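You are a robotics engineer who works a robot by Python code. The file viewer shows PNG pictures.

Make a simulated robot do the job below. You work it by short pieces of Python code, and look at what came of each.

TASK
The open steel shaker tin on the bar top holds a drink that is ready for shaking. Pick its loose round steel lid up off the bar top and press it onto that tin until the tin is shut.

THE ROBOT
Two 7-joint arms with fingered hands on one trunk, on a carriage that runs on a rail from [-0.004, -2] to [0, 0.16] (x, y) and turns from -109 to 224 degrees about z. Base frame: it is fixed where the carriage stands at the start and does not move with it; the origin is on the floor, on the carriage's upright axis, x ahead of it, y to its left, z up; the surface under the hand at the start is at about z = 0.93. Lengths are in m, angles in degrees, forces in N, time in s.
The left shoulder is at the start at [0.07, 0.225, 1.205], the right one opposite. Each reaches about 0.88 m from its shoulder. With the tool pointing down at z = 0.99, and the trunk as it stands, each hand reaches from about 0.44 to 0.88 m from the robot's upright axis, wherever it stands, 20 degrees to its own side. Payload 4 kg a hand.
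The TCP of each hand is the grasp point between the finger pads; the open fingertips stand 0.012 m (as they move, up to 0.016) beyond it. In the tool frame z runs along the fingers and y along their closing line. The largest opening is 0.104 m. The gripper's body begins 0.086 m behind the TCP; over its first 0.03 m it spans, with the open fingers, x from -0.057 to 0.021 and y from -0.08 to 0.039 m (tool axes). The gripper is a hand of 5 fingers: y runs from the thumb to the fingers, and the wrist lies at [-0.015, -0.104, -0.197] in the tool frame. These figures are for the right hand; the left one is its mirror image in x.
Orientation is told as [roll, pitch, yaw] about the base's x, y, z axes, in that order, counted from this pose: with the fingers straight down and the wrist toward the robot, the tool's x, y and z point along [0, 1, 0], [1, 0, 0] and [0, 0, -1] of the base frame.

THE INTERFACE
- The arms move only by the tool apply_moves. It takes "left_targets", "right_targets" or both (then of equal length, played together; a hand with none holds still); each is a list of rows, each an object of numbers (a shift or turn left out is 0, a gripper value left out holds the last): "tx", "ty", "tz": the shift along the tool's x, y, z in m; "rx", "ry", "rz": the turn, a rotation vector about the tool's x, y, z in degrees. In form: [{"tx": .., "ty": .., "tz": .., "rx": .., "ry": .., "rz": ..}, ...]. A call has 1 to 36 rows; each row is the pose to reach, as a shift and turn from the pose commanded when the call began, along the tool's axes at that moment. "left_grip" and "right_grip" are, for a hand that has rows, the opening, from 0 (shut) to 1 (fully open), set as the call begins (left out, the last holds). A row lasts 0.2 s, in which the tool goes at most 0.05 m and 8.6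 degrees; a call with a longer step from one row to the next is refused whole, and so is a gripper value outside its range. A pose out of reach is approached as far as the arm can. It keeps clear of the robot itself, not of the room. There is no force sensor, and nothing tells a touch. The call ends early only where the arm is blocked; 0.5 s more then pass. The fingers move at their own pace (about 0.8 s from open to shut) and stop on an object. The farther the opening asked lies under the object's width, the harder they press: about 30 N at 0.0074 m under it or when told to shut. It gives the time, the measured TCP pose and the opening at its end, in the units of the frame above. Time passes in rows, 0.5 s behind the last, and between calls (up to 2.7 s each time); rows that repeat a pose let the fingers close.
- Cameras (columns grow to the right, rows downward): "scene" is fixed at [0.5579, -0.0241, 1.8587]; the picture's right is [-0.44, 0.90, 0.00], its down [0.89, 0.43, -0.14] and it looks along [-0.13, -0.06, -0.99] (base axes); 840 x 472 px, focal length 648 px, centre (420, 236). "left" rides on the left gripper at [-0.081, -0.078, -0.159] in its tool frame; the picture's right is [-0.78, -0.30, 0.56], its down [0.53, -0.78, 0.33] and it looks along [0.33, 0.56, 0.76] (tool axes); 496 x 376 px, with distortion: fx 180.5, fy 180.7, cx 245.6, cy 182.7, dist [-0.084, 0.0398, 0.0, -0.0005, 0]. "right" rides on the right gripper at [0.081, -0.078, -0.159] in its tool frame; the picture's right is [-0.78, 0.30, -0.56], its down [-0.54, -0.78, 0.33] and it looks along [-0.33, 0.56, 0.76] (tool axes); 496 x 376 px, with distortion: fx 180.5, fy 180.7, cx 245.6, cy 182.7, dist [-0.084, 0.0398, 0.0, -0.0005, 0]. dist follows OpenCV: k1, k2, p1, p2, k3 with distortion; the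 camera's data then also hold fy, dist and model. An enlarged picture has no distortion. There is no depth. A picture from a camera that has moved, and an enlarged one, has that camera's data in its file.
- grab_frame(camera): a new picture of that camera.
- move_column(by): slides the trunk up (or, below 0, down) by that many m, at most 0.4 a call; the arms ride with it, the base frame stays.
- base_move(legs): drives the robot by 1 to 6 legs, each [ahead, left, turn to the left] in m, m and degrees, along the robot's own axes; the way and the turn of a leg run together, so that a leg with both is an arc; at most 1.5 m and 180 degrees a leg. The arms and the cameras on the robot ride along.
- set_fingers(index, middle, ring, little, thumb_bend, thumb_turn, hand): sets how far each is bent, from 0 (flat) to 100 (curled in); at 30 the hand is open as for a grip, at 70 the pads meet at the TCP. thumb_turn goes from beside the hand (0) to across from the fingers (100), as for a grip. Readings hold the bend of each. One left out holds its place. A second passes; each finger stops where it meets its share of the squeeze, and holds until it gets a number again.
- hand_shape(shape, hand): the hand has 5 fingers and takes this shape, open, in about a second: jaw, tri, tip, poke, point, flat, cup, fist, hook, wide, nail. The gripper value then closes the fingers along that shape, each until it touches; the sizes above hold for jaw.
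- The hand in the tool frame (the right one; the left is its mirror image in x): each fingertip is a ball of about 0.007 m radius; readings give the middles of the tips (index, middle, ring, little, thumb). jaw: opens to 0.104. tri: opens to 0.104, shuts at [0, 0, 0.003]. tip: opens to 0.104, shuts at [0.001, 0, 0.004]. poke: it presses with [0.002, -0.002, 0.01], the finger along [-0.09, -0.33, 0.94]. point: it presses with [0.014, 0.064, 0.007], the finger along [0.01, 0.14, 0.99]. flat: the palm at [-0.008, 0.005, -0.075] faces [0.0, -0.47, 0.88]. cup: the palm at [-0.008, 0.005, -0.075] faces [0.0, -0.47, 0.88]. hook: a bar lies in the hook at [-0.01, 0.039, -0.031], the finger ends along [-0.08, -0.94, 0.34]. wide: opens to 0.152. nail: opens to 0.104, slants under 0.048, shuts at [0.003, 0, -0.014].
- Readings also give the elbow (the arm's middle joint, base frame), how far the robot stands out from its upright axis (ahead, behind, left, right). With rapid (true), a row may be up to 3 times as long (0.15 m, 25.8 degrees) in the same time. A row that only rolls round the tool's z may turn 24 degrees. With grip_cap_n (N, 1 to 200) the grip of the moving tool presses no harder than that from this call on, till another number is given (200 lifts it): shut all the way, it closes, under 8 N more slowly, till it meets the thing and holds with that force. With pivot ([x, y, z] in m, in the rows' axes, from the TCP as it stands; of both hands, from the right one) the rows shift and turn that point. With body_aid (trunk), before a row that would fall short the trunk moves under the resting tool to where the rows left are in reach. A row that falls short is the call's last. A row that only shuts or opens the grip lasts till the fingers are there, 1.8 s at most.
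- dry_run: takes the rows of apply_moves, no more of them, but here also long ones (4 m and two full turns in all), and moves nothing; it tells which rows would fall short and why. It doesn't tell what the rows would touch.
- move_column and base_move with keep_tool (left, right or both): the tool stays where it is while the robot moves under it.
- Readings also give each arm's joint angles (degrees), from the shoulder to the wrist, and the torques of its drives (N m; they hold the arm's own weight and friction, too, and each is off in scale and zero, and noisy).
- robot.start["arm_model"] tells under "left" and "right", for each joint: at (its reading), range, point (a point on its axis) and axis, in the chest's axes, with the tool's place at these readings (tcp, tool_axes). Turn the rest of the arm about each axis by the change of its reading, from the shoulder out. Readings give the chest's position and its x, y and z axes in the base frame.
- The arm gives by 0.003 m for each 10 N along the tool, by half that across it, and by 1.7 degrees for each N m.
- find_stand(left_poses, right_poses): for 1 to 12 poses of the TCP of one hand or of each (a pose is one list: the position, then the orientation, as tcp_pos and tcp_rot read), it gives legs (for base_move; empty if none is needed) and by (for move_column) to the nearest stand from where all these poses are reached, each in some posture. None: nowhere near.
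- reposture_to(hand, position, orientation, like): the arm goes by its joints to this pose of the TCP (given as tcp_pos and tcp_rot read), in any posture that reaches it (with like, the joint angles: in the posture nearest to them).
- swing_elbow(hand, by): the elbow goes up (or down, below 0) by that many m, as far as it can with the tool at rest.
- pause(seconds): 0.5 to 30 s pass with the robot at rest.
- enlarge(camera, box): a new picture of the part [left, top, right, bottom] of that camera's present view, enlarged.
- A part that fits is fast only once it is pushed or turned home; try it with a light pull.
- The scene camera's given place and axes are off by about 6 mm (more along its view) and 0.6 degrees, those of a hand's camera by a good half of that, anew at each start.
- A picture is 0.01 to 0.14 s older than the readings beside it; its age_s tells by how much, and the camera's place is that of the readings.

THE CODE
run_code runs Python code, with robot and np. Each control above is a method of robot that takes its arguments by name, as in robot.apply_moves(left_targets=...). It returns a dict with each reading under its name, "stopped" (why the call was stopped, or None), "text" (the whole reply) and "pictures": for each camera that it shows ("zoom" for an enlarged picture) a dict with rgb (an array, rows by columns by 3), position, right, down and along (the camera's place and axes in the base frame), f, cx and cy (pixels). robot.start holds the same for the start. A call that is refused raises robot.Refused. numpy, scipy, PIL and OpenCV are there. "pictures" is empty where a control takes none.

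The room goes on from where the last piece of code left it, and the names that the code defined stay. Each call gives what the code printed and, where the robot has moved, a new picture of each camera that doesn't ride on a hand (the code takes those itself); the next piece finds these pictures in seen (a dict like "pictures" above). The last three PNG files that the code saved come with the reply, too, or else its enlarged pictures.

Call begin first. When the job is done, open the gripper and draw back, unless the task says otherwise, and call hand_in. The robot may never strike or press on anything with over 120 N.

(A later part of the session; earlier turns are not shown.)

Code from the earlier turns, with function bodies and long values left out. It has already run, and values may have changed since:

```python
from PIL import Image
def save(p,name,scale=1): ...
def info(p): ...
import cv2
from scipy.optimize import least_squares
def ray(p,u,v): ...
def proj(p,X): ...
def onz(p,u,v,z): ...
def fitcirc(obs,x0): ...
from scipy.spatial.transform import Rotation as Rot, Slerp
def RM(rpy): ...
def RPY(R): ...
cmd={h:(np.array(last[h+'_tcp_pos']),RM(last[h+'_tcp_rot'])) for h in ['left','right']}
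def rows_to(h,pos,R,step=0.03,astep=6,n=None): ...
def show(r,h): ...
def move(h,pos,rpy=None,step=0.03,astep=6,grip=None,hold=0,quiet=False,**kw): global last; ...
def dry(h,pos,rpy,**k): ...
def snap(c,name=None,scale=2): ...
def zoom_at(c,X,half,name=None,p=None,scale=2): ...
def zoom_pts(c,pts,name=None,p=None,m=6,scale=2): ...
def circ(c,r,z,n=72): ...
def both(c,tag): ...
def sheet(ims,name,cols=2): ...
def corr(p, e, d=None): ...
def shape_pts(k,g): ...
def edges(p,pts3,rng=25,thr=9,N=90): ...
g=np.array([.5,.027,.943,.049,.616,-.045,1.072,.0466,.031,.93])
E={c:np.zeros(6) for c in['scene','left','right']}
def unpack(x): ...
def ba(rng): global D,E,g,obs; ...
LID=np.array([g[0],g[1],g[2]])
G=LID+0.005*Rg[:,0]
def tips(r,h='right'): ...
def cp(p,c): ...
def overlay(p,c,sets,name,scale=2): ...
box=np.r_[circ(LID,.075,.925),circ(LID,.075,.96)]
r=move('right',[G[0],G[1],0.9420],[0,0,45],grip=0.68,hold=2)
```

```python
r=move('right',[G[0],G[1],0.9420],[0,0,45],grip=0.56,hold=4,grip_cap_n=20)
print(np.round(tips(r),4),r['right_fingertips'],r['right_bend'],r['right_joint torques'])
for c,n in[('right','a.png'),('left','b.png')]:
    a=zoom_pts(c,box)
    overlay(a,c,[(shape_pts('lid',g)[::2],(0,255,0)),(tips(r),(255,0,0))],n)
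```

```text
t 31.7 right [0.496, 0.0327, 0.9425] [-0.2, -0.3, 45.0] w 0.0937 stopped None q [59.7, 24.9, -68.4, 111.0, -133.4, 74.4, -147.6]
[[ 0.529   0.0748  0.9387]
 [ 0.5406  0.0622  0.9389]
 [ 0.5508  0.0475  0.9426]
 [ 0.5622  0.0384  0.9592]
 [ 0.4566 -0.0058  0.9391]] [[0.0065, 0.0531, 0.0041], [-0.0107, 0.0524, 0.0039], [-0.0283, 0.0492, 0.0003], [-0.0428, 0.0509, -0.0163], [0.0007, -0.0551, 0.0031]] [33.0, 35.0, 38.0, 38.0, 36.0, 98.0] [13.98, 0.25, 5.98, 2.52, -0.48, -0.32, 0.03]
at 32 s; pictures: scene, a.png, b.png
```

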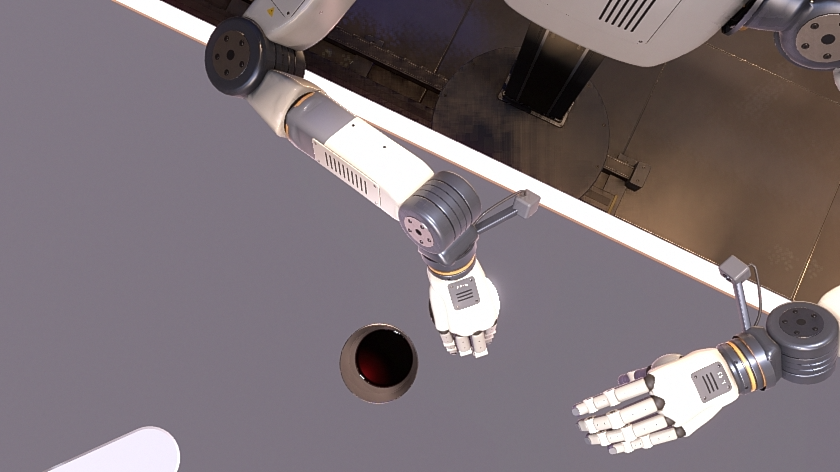

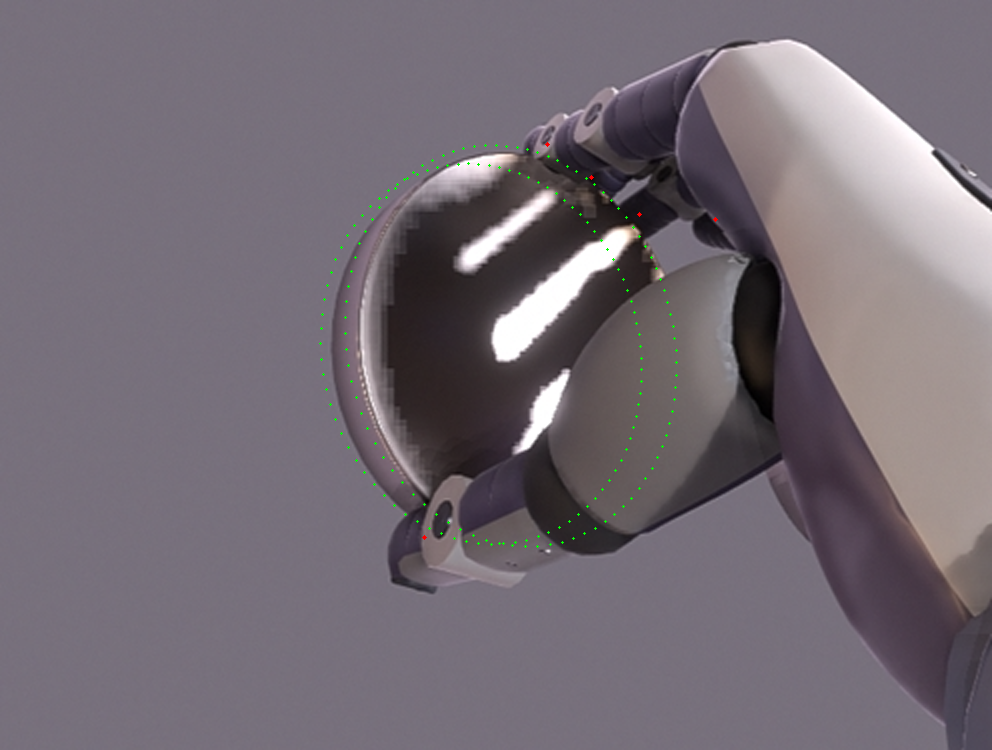

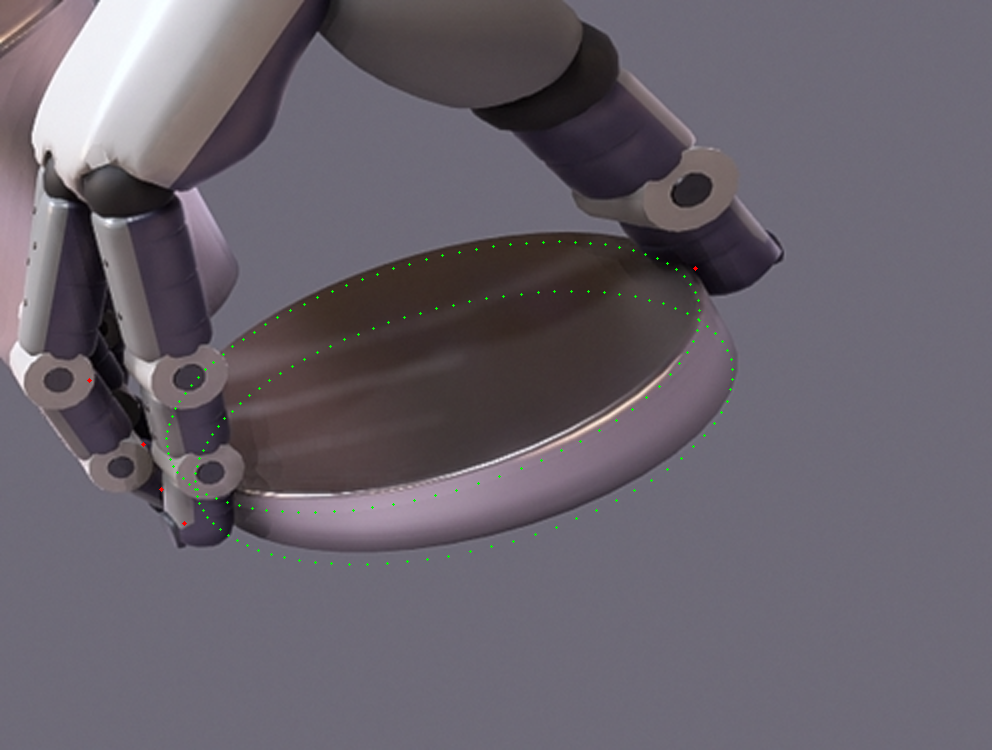

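```python
A0=zoom_pts('right',box)
r=move('right',[G[0],G[1],0.950],step=0.004,hold=3)
print(r['right_fingertips'],r['right_bend'])
r=robot.pause(seconds=3);print(r['right_width'],r['right_fingertips'])
for c,n in[('right','a.png'),('left','b.png')]:
    a=zoom_pts(c,box)
    overlay(a,c,[(shape_pts('lid',g)[::2]+[0,0,.008],(0,255,0)),(tips(r),(255,0,0))],n)
```

```text
t 33.0 right [0.4971, 0.0305, 0.9488] [-0.2, 0.0, 44.9] w 0.0933 stopped None q [60.6, 24.7, -68.0, 111.0, -132.4, 75.3, -147.6]
[[0.0067, 0.0517, 0.0053], [-0.0107, 0.0524, 0.0039], [-0.0283, 0.0492, 0.0003], [-0.0428, 0.0509, -0.0163], [0.0009, -0.055, 0.0017]] [34.0, 35.0, 38.0, 38.0, 35.0, 98.0]
0.0931 [[0.0061, 0.0519, 0.0048], [-0.0107, 0.0524, 0.0039], [-0.0276, 0.0488, 0.0], [-0.0428, 0.0509, -0.0163], [0.0009, -0.055, 0.0017]]
at 36 s; pictures: scene, a.png, b.png
```

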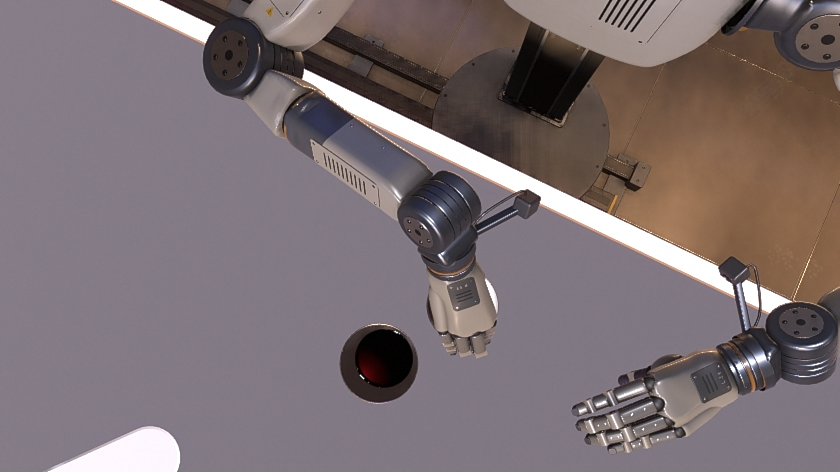

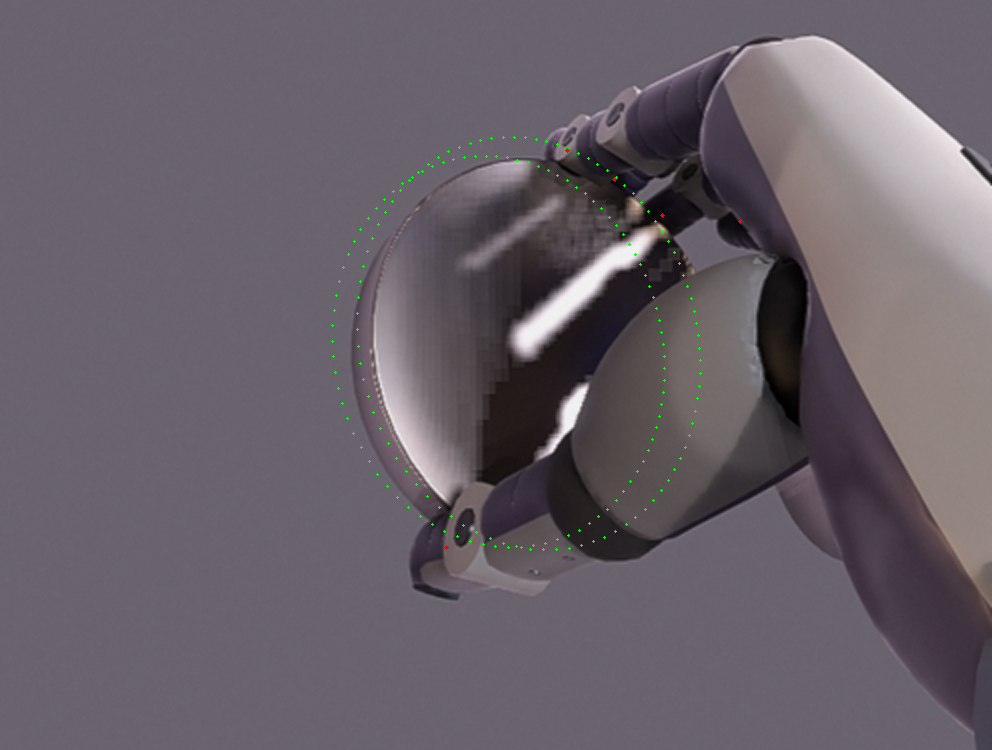

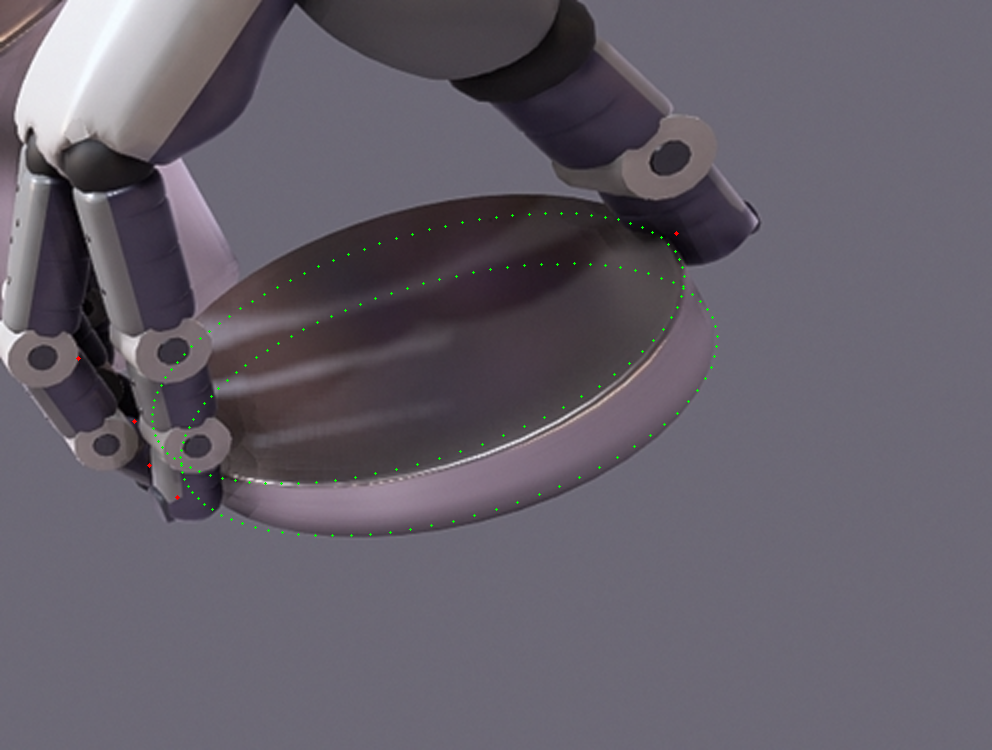

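```python
LR=0.0494;LH=0.0147
def lidcircs(x,n=360):
    # x: top centre (3), rotvec xy (2)
    R=Rot.from_rotvec([x[3],x[4],0]).as_matrix()
    return circ((0,0),LR,0,n)@R.T+x[:3], circ((0,0),LR,-LH,n)@R.T+x[:3]
def dist_curve(uv,pts):
    pts=np.atleast_2d(pts)
    a=uv;b=np.roll(uv,-1,0);ab=b-a
    t=np.clip(((pts[:,None]-a)*ab).sum(2)/(ab*ab).sum(1),0,1)
    dd=pts[:,None]-(a+t[:,:,None]*ab);d=np.linalg.norm(dd,axis=2);i=d.argmin(1);k=np.arange(len(pts))
    s=np.sign(ab[i,0]*dd[k,i,1]-ab[i,1]*dd[k,i,0])
    return d[k,i]*s
def fitlid(obs,x0,sig=0.0007):
    # obs: (picture(corrected), top pts, bottom pts) in picture px
    def res(y):
        T,B=lidcircs(y[:5]);r=[]
        for j,(p,t,b) in enumerate(obs):
            q=dict(p);q['position']=p['position']+y[5+3*j:8+3*j]
            if len(t):r.append(dist_curve(proj(q,T),np.array(t,float)))
            if len(b):r.append(dist_curve(proj(q,B),np.array(b,float)))
        r.append(y[5:]/sig*0.5)
        return np.concatenate(r)
    s=least_squares(res,np.r_[x0,np.zeros(3*len(obs))],x_scale=1e-3,loss='soft_l1')
    x=s.x[:5];n=Rot.from_rotvec([x[3],x[4],0]).apply([0,0,1])
    print('lid top',np.round(x[:3],4),'tilt xy deg',np.round(np.degrees(x[3:5]),2),'rms',np.round(s.fun.std(),2),'camshift',np.round(s.x[5:]*1000,1))
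    return x
aR=zoom_pts('right',box);aL=zoom_pts('left',box)
h=lambda l:np.array(l)/2
oL=(cp(aL,'left'),h([(520,194),(400,210),(300,250),(600,203),(330,487),(450,468),(560,427),(650,362),(686,290)]),h([(360,536),(500,512),(620,460),(700,395),(717,340)]))
oR=(cp(aR,'right'),h([(372,340),(388,430),(418,207),(520,159),(470,172),(693,270)]),h([(351,350),(370,440),(365,275),(410,500)]))
x=fitlid([oL,oR],np.r_[LID+[0,0,.008],0,0])
fitlid([oL],x);fitlid([oR],x)
T,B=lidcircs(x,90)
overlay(aR,'right',[(T,(0,255,0)),(B,(255,255,0))],'a.png');overlay(aL,'left',[(T,(0,255,0)),(B,(255,255,0))],'b.png')
Rt=RM(r['right_tcp_rot']);print('in tool',Rt.T@(x[:3]-r['right_tcp_pos']),np.degrees(Rt.T@[x[3],x[4],0]),B[:,2].min())
```

```text
lid top [0.5012 0.0221 0.9502] tilt xy deg [-5.68 -3.64] rms 0.74 camshift [ 1.3  0.5 -0.2 -1.3 -0.5  0.2]
lid top [0.4999 0.0217 0.9506] tilt xy deg [-5.68 -3.69] rms 0.75 camshift [ 0.  0. -0.]
lid top [0.5037 0.0226 0.9475] tilt xy deg [-3.09 -4.63] rms 0.5 camshift [-0.  0.  0.]
in tool [-0.00880162 -0.00305033 -0.00140312] [ 1.43518973e+00 -6.59537269e+00 -5.00977758e-03] 0.9298312902737862
at 36 s; pictures: a.png, b.png
```

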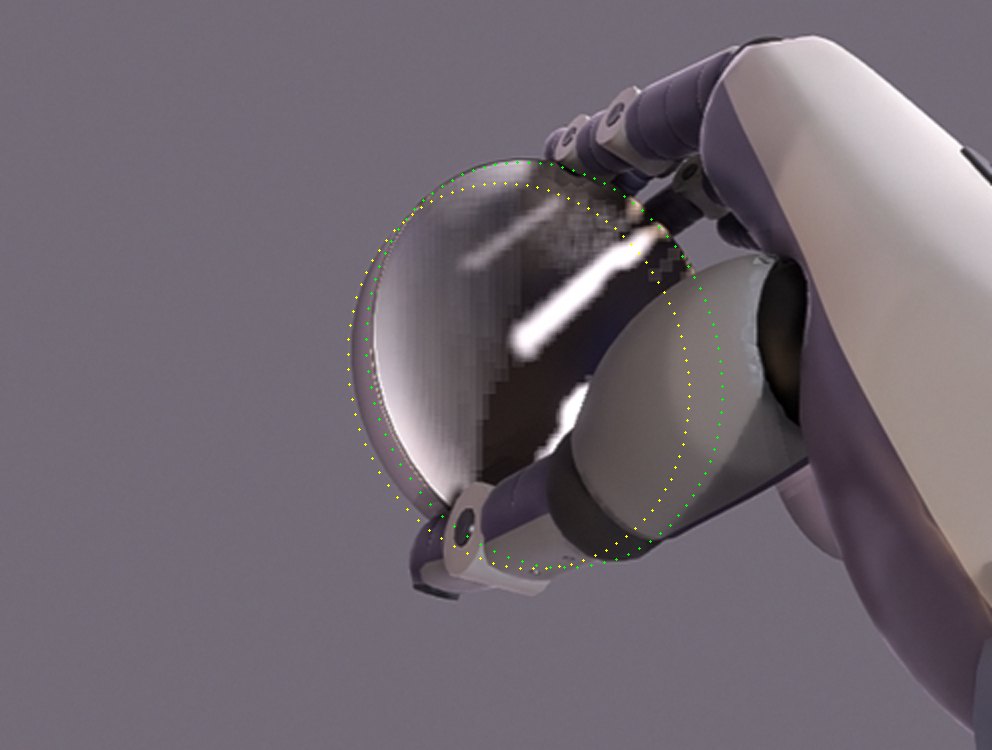

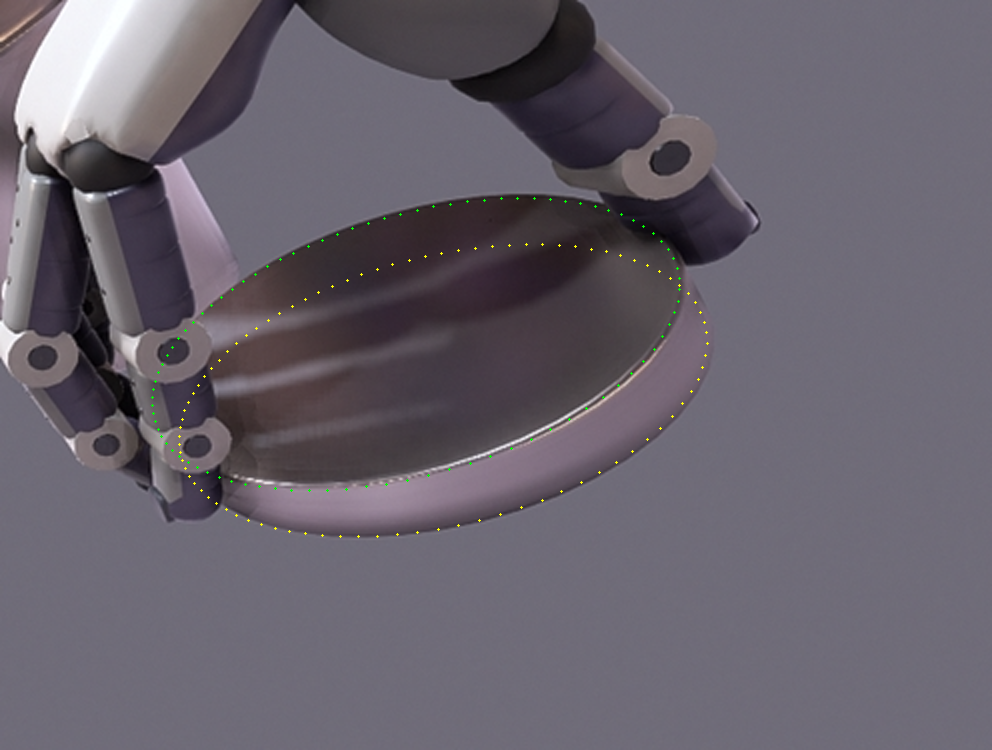

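```python
def about(h,c,rotv):
    p,R=cmd[h];Q=Rot.from_rotvec(rotv).as_matrix()
    return c+Q@(p-c),Q@R
pp,RR=about('right',x[:3],-np.array([x[3],x[4],0]))
r=move('right',pp+[0,0,0.003],RR,step=0.003,astep=1.5,hold=2)
print(r['right_fingertips'],r['right_bend'])
r=robot.pause(seconds=3);print(r['right_width'],r['right_fingertips'])
x1=np.r_[x[:3]+[0,0,.003],0,0];T,B=lidcircs(x1,90)
aR=zoom_pts('right',box);aL=zoom_pts('left',box)
overlay(aR,'right',[(T,(0,255,0)),(B,(255,255,0))],'a.png');overlay(aL,'left',[(T,(0,255,0)),(B,(255,255,0))],'b.png')
```

```text
t 37.5 right [0.4957, 0.0306, 0.9535] [6.5, -1.4, 44.8] w 0.093 stopped None q [58.7, 26.9, -65.0, 110.3, -127.0, 70.9, -149.0]
[[0.0051, 0.0512, 0.0053], [-0.0107, 0.0524, 0.0039], [-0.0274, 0.049, 0.0012], [-0.0428, 0.0509, -0.0163], [0.0002, -0.0554, 0.002]] [34.0, 35.0, 38.0, 38.0, 35.0, 98.0]
0.0926 [[0.006, 0.0514, 0.0049], [-0.0118, 0.0526, 0.0044], [-0.0268, 0.0499, -0.0001], [-0.0428, 0.0509, -0.0163], [0.0002, -0.0554, 0.002]]
at 41 s; pictures: scene, a.png, b.png
```

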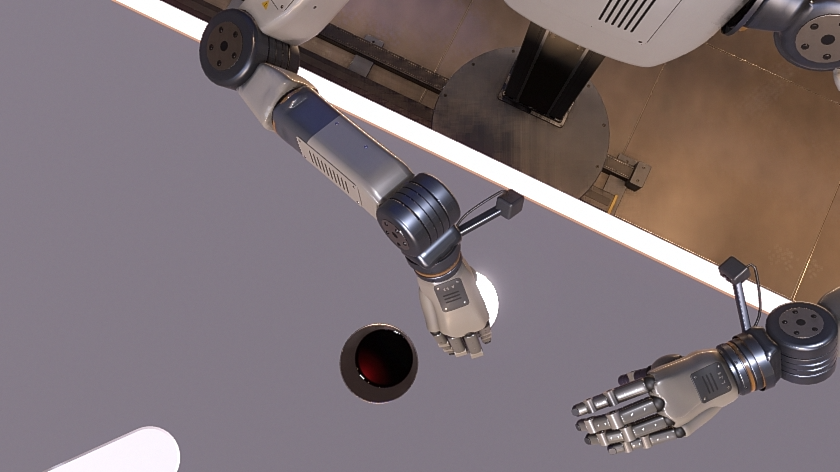

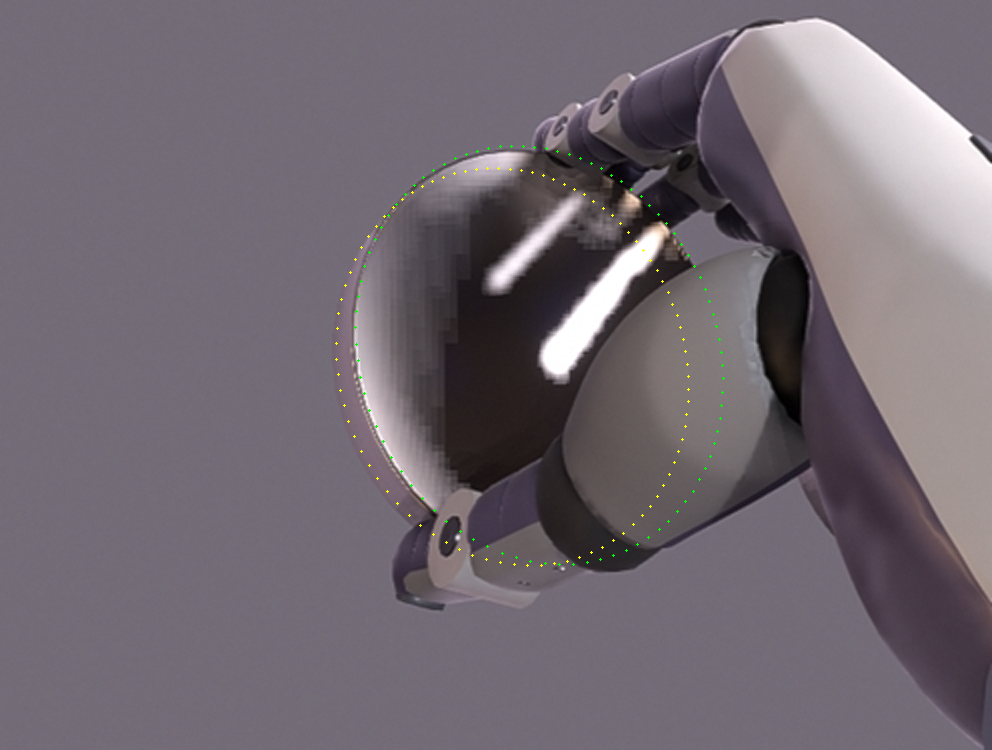

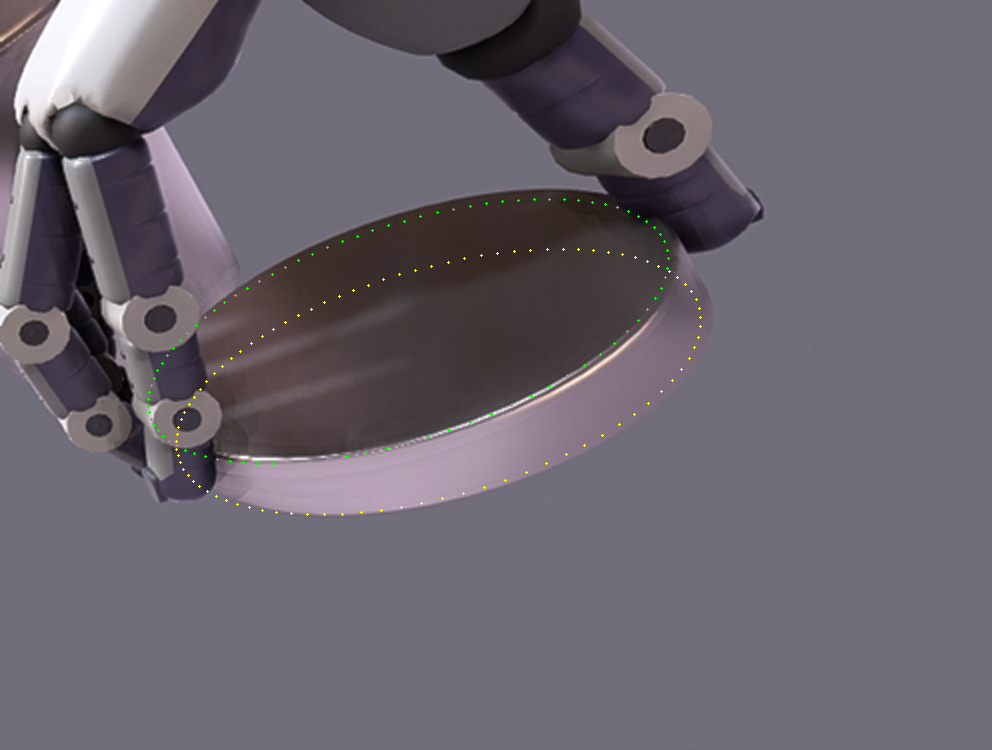

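```python
def sil(p,x,rng=8,bgtest=True):
    T,B=lidcircs(x,180);o=edges(p,np.r_[T,B],rng,N=140)
    if bgtest:
        im=p['rgb'].astype(float);H,W=im.shape[:2]
        bgc=np.median(np.r_[im[-20:].reshape(-1,3),im[:,:10].reshape(-1,3)],0)
        keep=[]
        for q in o:
            c=[im[int(np.clip(q[1]+k*q[3],0,H-1)),int(np.clip(q[0]+k*q[2],0,W-1))] for k in(3,5,7)]
            keep.append(np.abs(np.array(c)-bgc).max()<12)
        o=o[np.array(keep)]
    return o
def fitsil(ps,x0,sig=0.0007,it=3,bgtest=True):
    x=x0.copy();sh=np.zeros(3*len(ps))
    def pj(p,s): q=dict(p);q['position']=p['position']+s;return q
    for k in range(it):
        O=[sil(pj(p,sh[3*j:3*j+3]),x,10 if k==0 else 6,bgtest) for j,p in enumerate(ps)]
        def res(y):
            S=np.r_[lidcircs(y[:5],240)];r=[]
            for j,(p,o) in enumerate(zip(ps,O)):
                uv=proj(pj(p,y[5+3*j:8+3*j]),S);e=(o[:,:2]*o[:,2:]).sum(1)-(o[:,2:]@uv.T).max(1)
                r.append(np.sign(e)*np.sqrt(np.log1p((2*e)**2))*0.5)
            r.append(y[5:]/sig);return np.concatenate(r)
        s=least_squares(res,np.r_[x,sh],x_scale=1e-3);x=s.x[:5];sh=s.x[5:]
    print('lid top',np.round(x[:3],4),'tilt',np.round(np.degrees(x[3:5]),2),'n',[len(o) for o in O],'rms',np.round(s.fun.std(),2),'shift',np.round(sh*1000,1))
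    return x,O
def intool(x,r):
    Rt=RM(r['right_tcp_rot']);n=Rot.from_rotvec([x[3],x[4],0]).apply([0,0,1])
    c=Rt.T@(x[:3]-r['right_tcp_pos']);nt=Rt.T@n
    print('in tool',np.round(c,4),'normal',np.round(np.degrees(nt[:2]),2));return c,nt
x2,O=fitsil([cp(aL,'left'),cp(aR,'right')],x1);intool(x2,r)
r=robot.pause(seconds=10);print(r['right_width'])
aR2=zoom_pts('right',box);aL2=zoom_pts('left',box)
x3,O=fitsil([cp(aL2,'left'),cp(aR2,'right')],x2);intool(x3,r)
T,B=lidcircs(x3,90)
for a,c,o,n in[(aL2,'left',O[0],'b.png'),(aR2,'right',O[1],'a.png')]:
    im=overlay(a,c,[(T,(0,255,0)),(B,(255,255,0))],None)
    for q in o: cv2.circle(im,(int(q[0]*2),int(q[1]*2)),1,(255,0,0),-1)
    Image.fromarray(im).save(n)
```

```text
lid top [0.4999 0.0211 0.9537] tilt [-1.91 -0.65] n [88, 50] rms 0.4 shift [ 0.2 -0.   0.1 -0.2  0.  -0.1]
in tool [-0.0098 -0.0038 -0.0013] normal [8.28 2.28]
0.0941
lid top [0.4997 0.021  0.9533] tilt [-3.35 -1.54] n [82, 58] rms 0.4 shift [ 0.   0.1  0.1 -0.  -0.1 -0.1]
in tool [-0.0098 -0.004  -0.0009] normal [9.9  2.66]
at 51 s; pictures: scene, b.png, a.png
```

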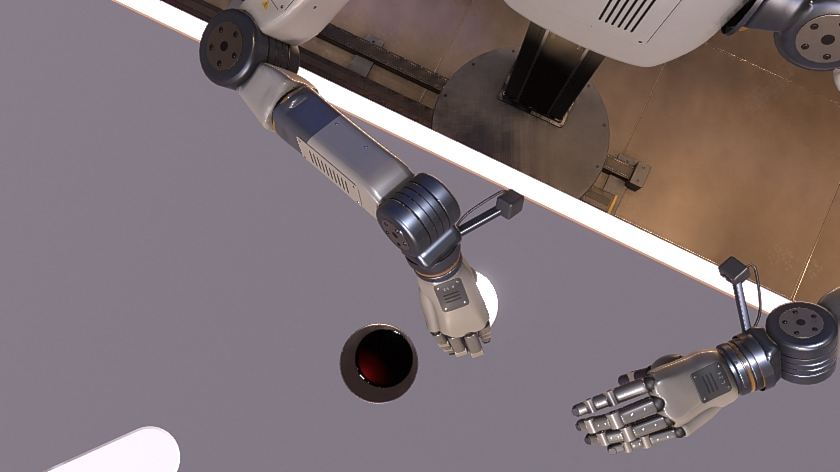

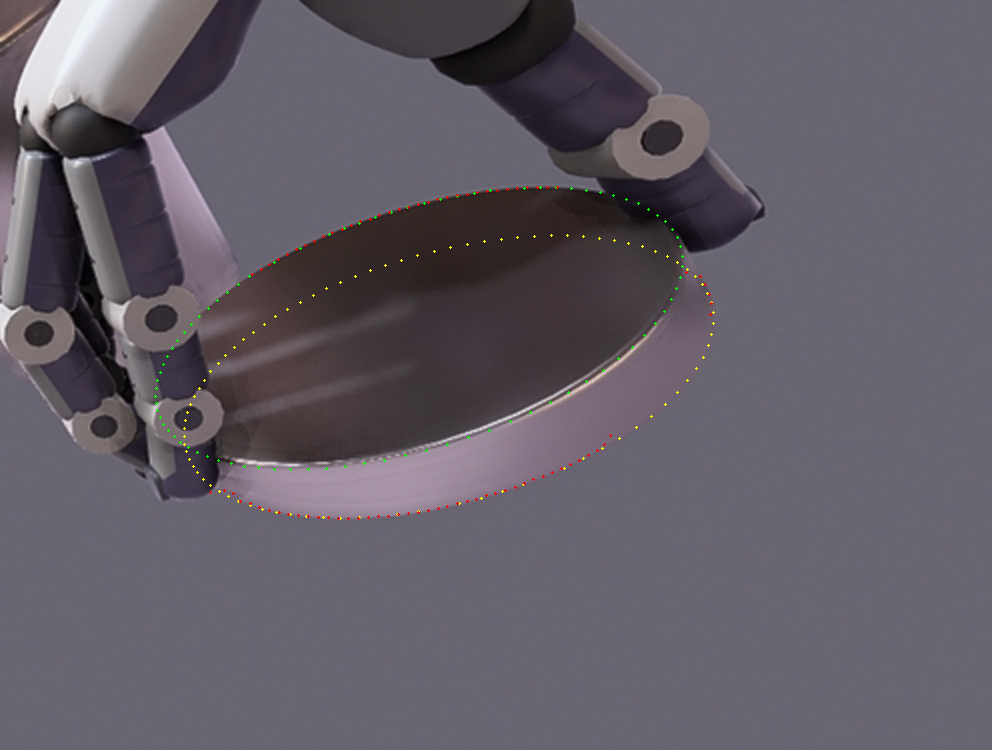

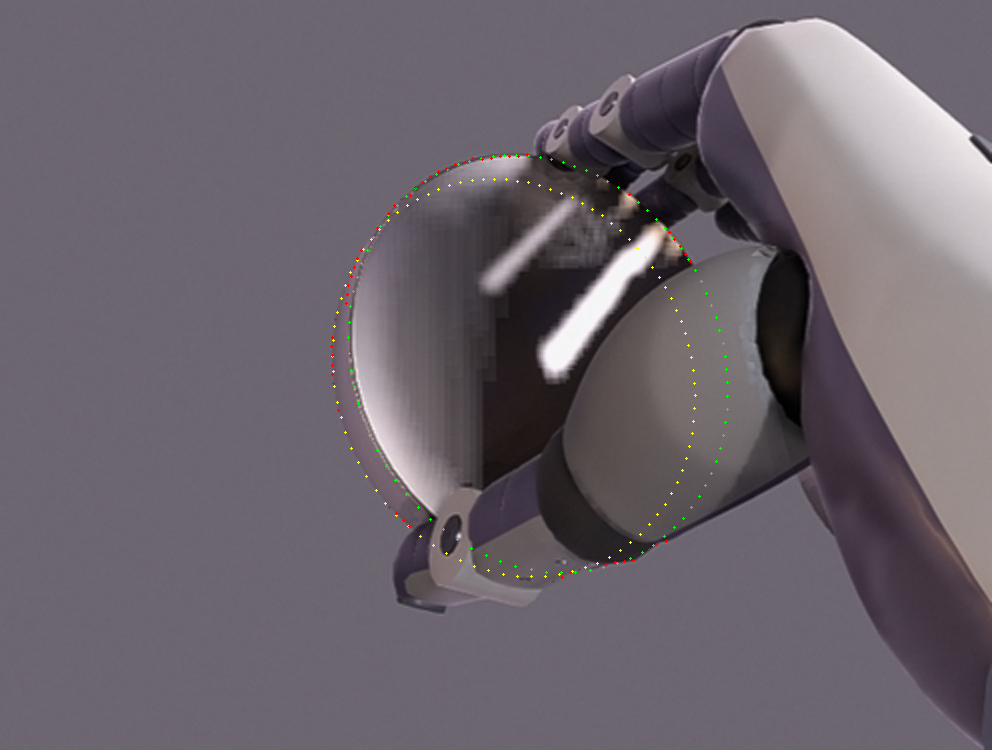

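```python
pp,RR=about('right',x3[:3],-np.array([x3[3],x3[4],0]))
r=move('right',pp+[0,0,-0.0095],RR,step=0.002,astep=1.5,hold=1)
r=move('right',cmd['right'][0],grip=0.8,hold=3)
print(r['right_fingertips'],r['right_bend'])
r=move('right',cmd['right'][0]+[0,0,0.05],step=0.01,hold=1)
aR=zoom_pts('right',box);aL=zoom_pts('left',box)
x4,O=fitsil([cp(aL,'left'),cp(aR,'right')],np.r_[x3[:2],0.9439,0,0])
T,B=lidcircs(x4,90)
overlay(aR,'right',[(T,(0,255,0)),(B,(255,255,0))],'a.png');overlay(aL,'left',[(T,(0,255,0)),(B,(255,255,0))],'b.png')
```

```text
t 52.0 right [0.4942, 0.0313, 0.9446] [10.2, -2.6, 44.9] w 0.0941 stopped None q [56.4, 28.2, -64.1, 109.6, -125.2, 66.9, -150.3]
t 54.0 right [0.4942, 0.0313, 0.9447] [10.1, -2.6, 44.9] w 0.1213 stopped None q [56.5, 28.2, -64.1, 109.6, -125.2, 66.9, -150.3]
[[0.0064, 0.0678, -0.0016], [-0.0105, 0.0671, -0.0018], [-0.0283, 0.0685, -0.0046], [-0.0449, 0.0644, -0.0248], [0.0001, -0.0678, -0.0033]] [25.0, 26.0, 25.0, 19.0, 0.0, 98.0]
t 55.5 right [0.496, 0.0312, 0.996] [10.2, -2.6, 44.9] w 0.1213 stopped None q [61.8, 27.6, -61.7, 111.0, -120.6, 71.8, -148.5]
lid top [0.4983 0.0193 0.9437] tilt [ 0.03 -0.02] n [137, 76] rms 0.26 shift [ 0.3 -0.1 -0.3 -0.3  0.1  0.3]
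at 56 s; pictures: scene, a.png, b.png
```

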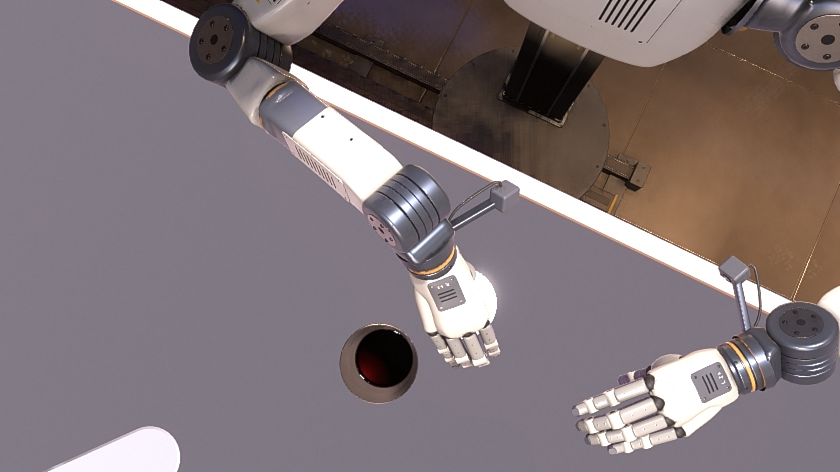

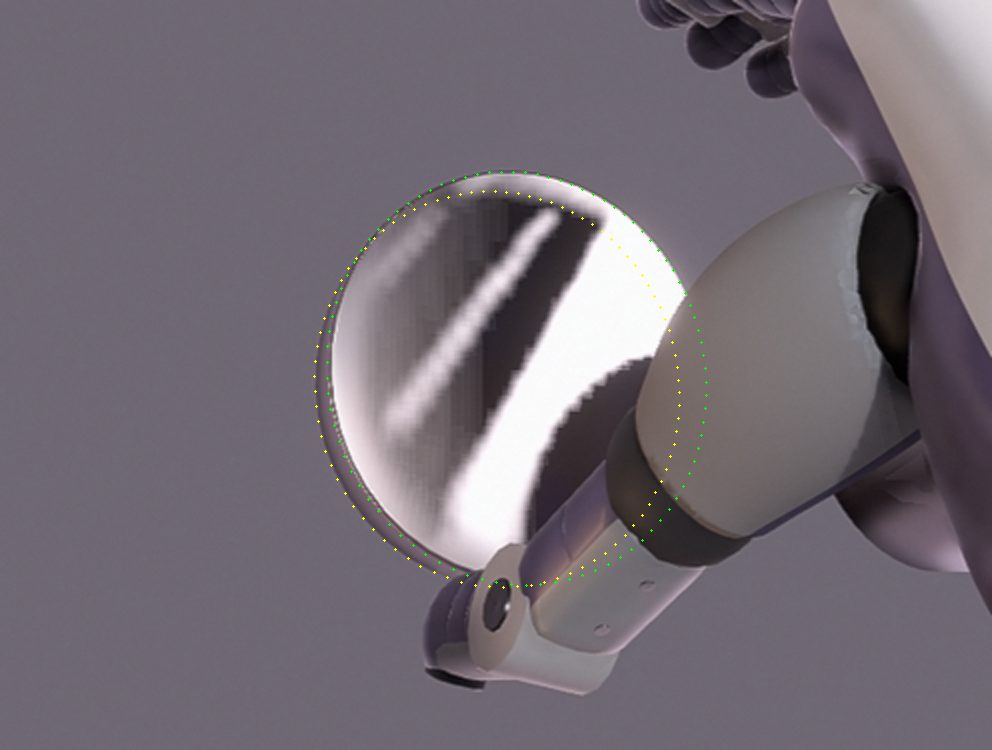

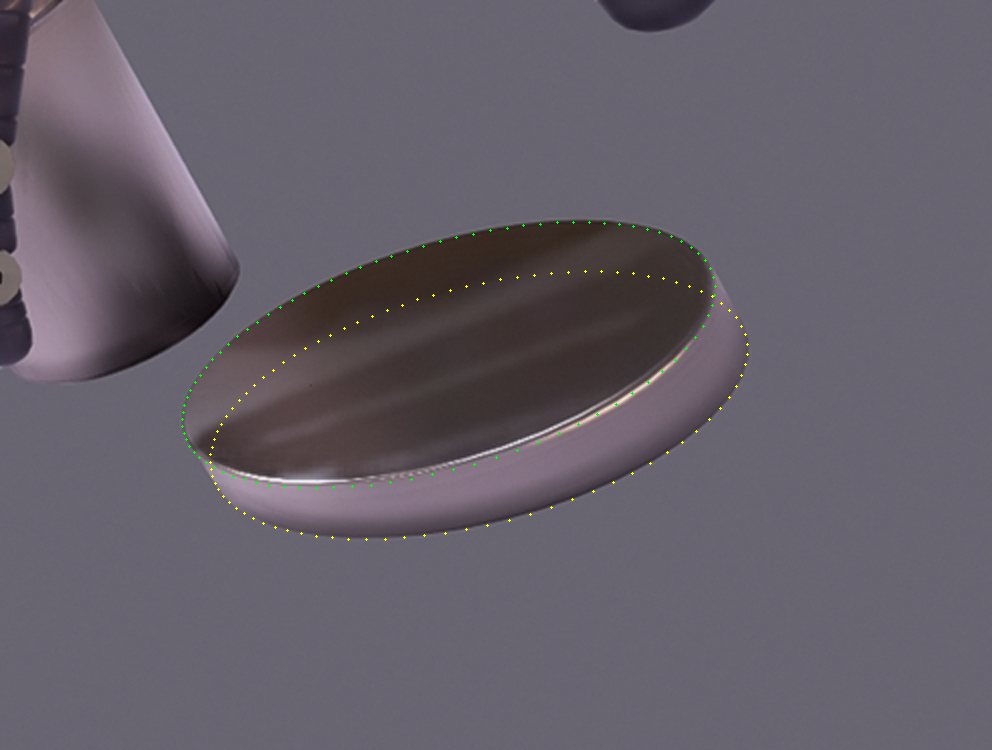

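```python
LID=x4[:3].copy()
r=move('right',[0.495,0.03,1.0],[0,0,50])
r=robot.set_fingers(index=42,middle=42,ring=44,hand='right');print(r['text'][:900])
print(r['right_fingertips'],r['right_bend'])
tp=tips(r)
bx=np.r_[tp+[.02,.02,.05],tp-[.02,.02,.02]]
aL=zoom_pts('left',bx);overlay(aL,'left',[(tp,(255,0,0)),(tp-[0,0,0.02],(0,255,0))],'b.png')
aR=zoom_pts('right',np.r_[tp+.02,tp-.02]);overlay(aR,'right',[(tp,(255,0,0))],'a.png')
```

```text
t 56.4 right [0.4953, 0.0309, 0.9995] [-0.1, 0.1, 50.0] w 0.1213 stopped None q [66.2, 24.8, -65.1, 111.3, -123.2, 77.8, -152.6]
time_s: 57.5
left_tcp_pos: [0.5313, 0.2196, 1.049]
left_tcp_rot: [-0.3, -45.1, -41.8]
left_width: 0.1034
left_shape: jaw
left_bend: [30.0, 30.0, 30.0, 30.0, 30.0, 97.0]
left_fingertips: [[-0.0067, 0.0578, 0.0033], [0.0114, 0.0588, 0.0035], [0.0286, 0.0604, -0.0003], [0.043, 0.0564, -0.0198], [-0.0003, -0.0587, 0.0023]]
left_joint angles: [23.7, 77.4, -35.4, 121.1, 117.6, -6.1, -43.4]
left_joint torques: [7.22, 9.22, 6.81, 1.19, 0.28, 0.79, 0.26]
left_elbow: [0.1195, 0.5534, 1.1399]
right_tcp_pos: [0.4954, 0.0311, 0.9995]
right_tcp_rot: [-0.1, 0.1, 50.0]
right_width: 0.0976
right_shape: fingers
right_bend: [42.0, 42.0, 44.0, 19.0, 0.0, 97.0]
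right_fingertips: [[0.0054, 0.0437, 0.0039], [-0.0109, 0.044, 0.0041], [-0.0283, 0.042, 0.0004], [-0.0449, 0.0644, -0.0248], [-0.0003, -0.069, -0.004]]
right_joint angles: [66.2, 24.8, -65.0, 111.3, -123.2, 77.7, -152.6]
right_joint torques: [16.1, -0
[[0.0054, 0.0437, 0.0039], [-0.0109, 0.044, 0.0041], [-0.0283, 0.042, 0.0004], [-0.0449, 0.0644, -0.0248], [-0.0003, -0.069, -0.004]] [42.0, 42.0, 44.0, 19.0, 0.0, 97.0]
at 57 s; pictures: scene, b.png, a.png
```

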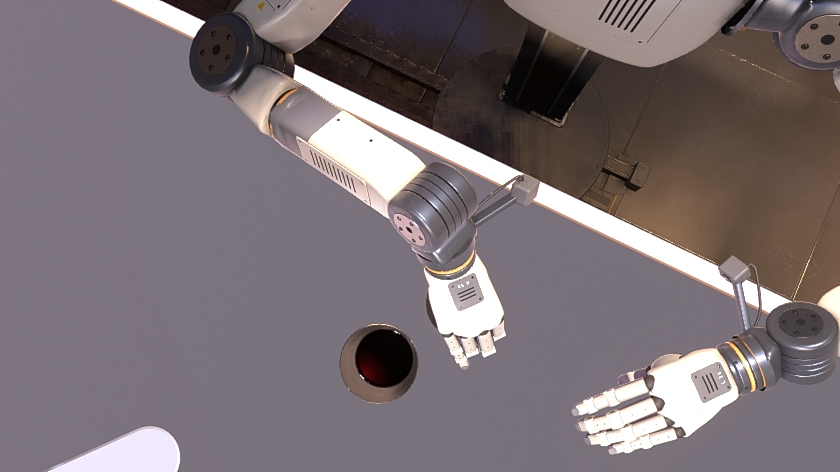

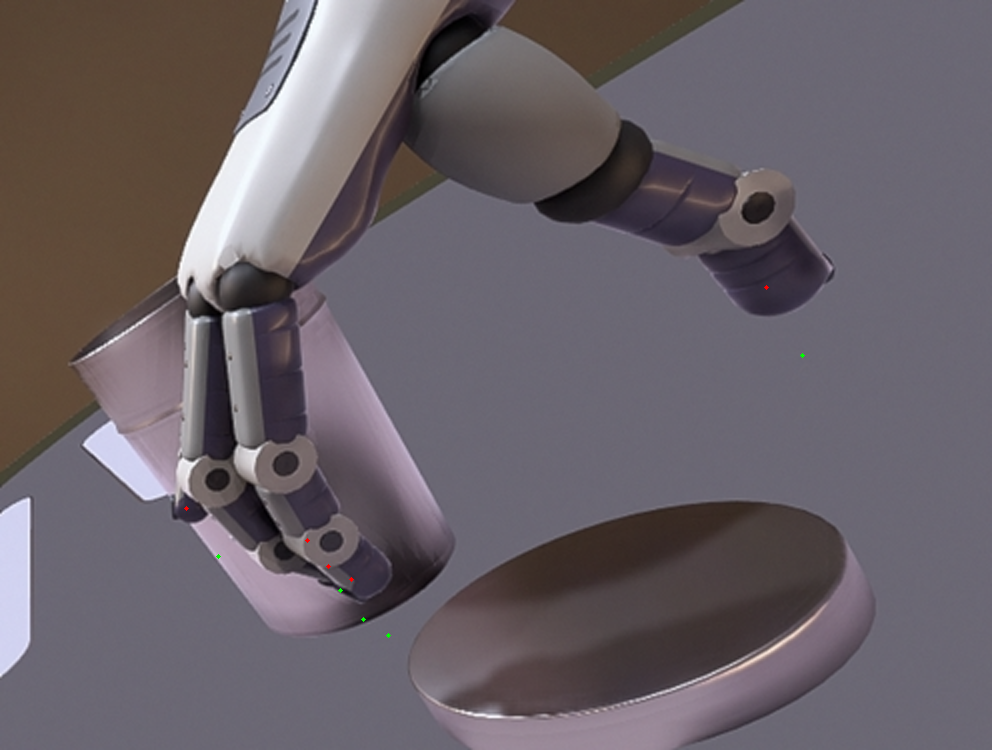

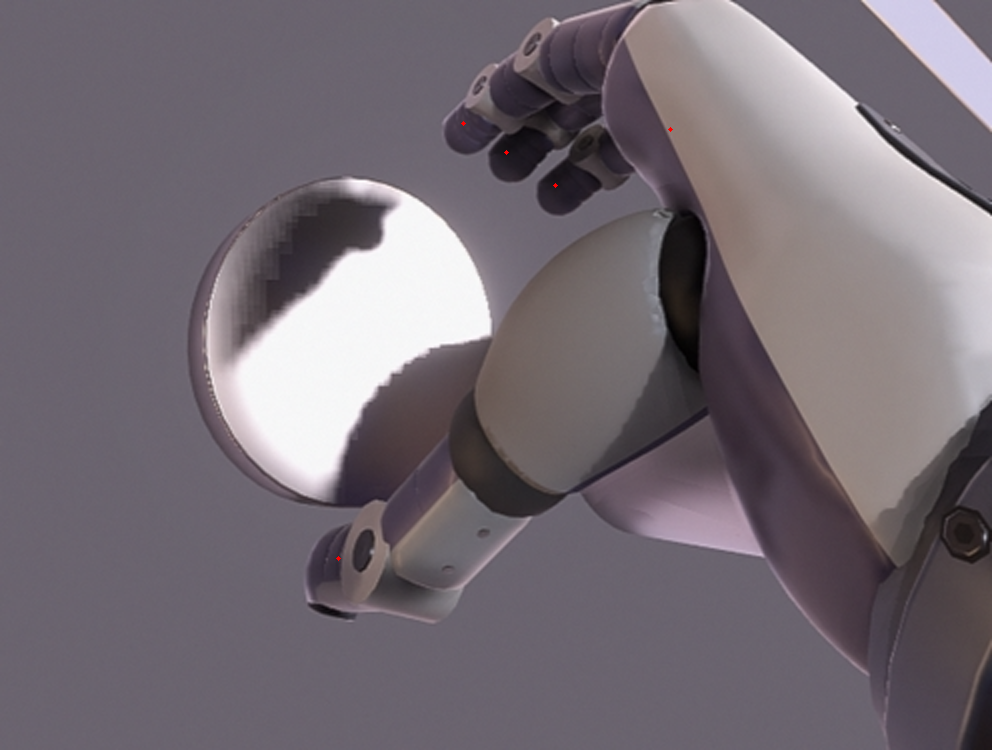

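```python
r=robot.set_fingers(index=32,middle=32,ring=33,hand='right')
dtool=np.array([-0.10,-0.068,1]);dtool/=np.linalg.norm(dtool)
def tiltR(yaw,d):
    R=RM([0,0,yaw]);v=R@d;ax=np.cross(v,[0,0,-1]);ang=np.arcsin(np.linalg.norm(ax))
    return Rot.from_rotvec(ax/np.linalg.norm(ax)*ang).as_matrix()@R
Rg=tiltR(50,dtool);print(RPY(Rg))
ctool=np.array([-0.006,-0.011+0.003,-0.0002])
Gp=np.r_[LID[:2],0.9382]-Rg@ctool;print(Gp)
r=move('right',Gp+[0,0,0.03],Rg,step=0.01,astep=2)
r=move('right',Gp+[0,0,0.014],Rg,step=0.005,hold=1)
tp=tips(r);print(np.round(tp,4),np.round(np.hypot(*(tp[:,:2]-LID[:2]).T),4))
box=np.r_[circ(LID,.075,.925),circ(LID,.075,.96)]
T,B=lidcircs(x4,90)
for c,n in[('right','a.png'),('left','b.png')]:
    overlay(zoom_pts(c,box),c,[(T,(0,255,0)),(B,(255,255,0)),(tp,(255,0,0))],n)
```

```text
[ 5.71059314 -3.87087729 49.80686431]
[0.49884145 0.02925787 0.93913717]
t 60.0 right [0.4987, 0.0293, 0.9688] [5.8, -3.8, 49.5] w 0.1077 stopped None q [59.9, 28.2, -64.1, 110.5, -123.3, 68.4, -154.7]
t 61.1 right [0.4992, 0.0301, 0.9535] [5.8, -3.8, 49.5] w 0.1085 stopped None q [58.4, 28.5, -65.0, 109.9, -124.7, 66.6, -155.3]
[[ 0.5291  0.0758  0.9547]
 [ 0.5436  0.0662  0.9521]
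 [ 0.5567  0.0548  0.954 ]
 [ 0.5759  0.0473  0.9779]
 [ 0.4549 -0.0229  0.9529]] [0.0643 0.0652 0.0683 0.0825 0.0606]
at 61 s; pictures: scene, a.png, b.png
```

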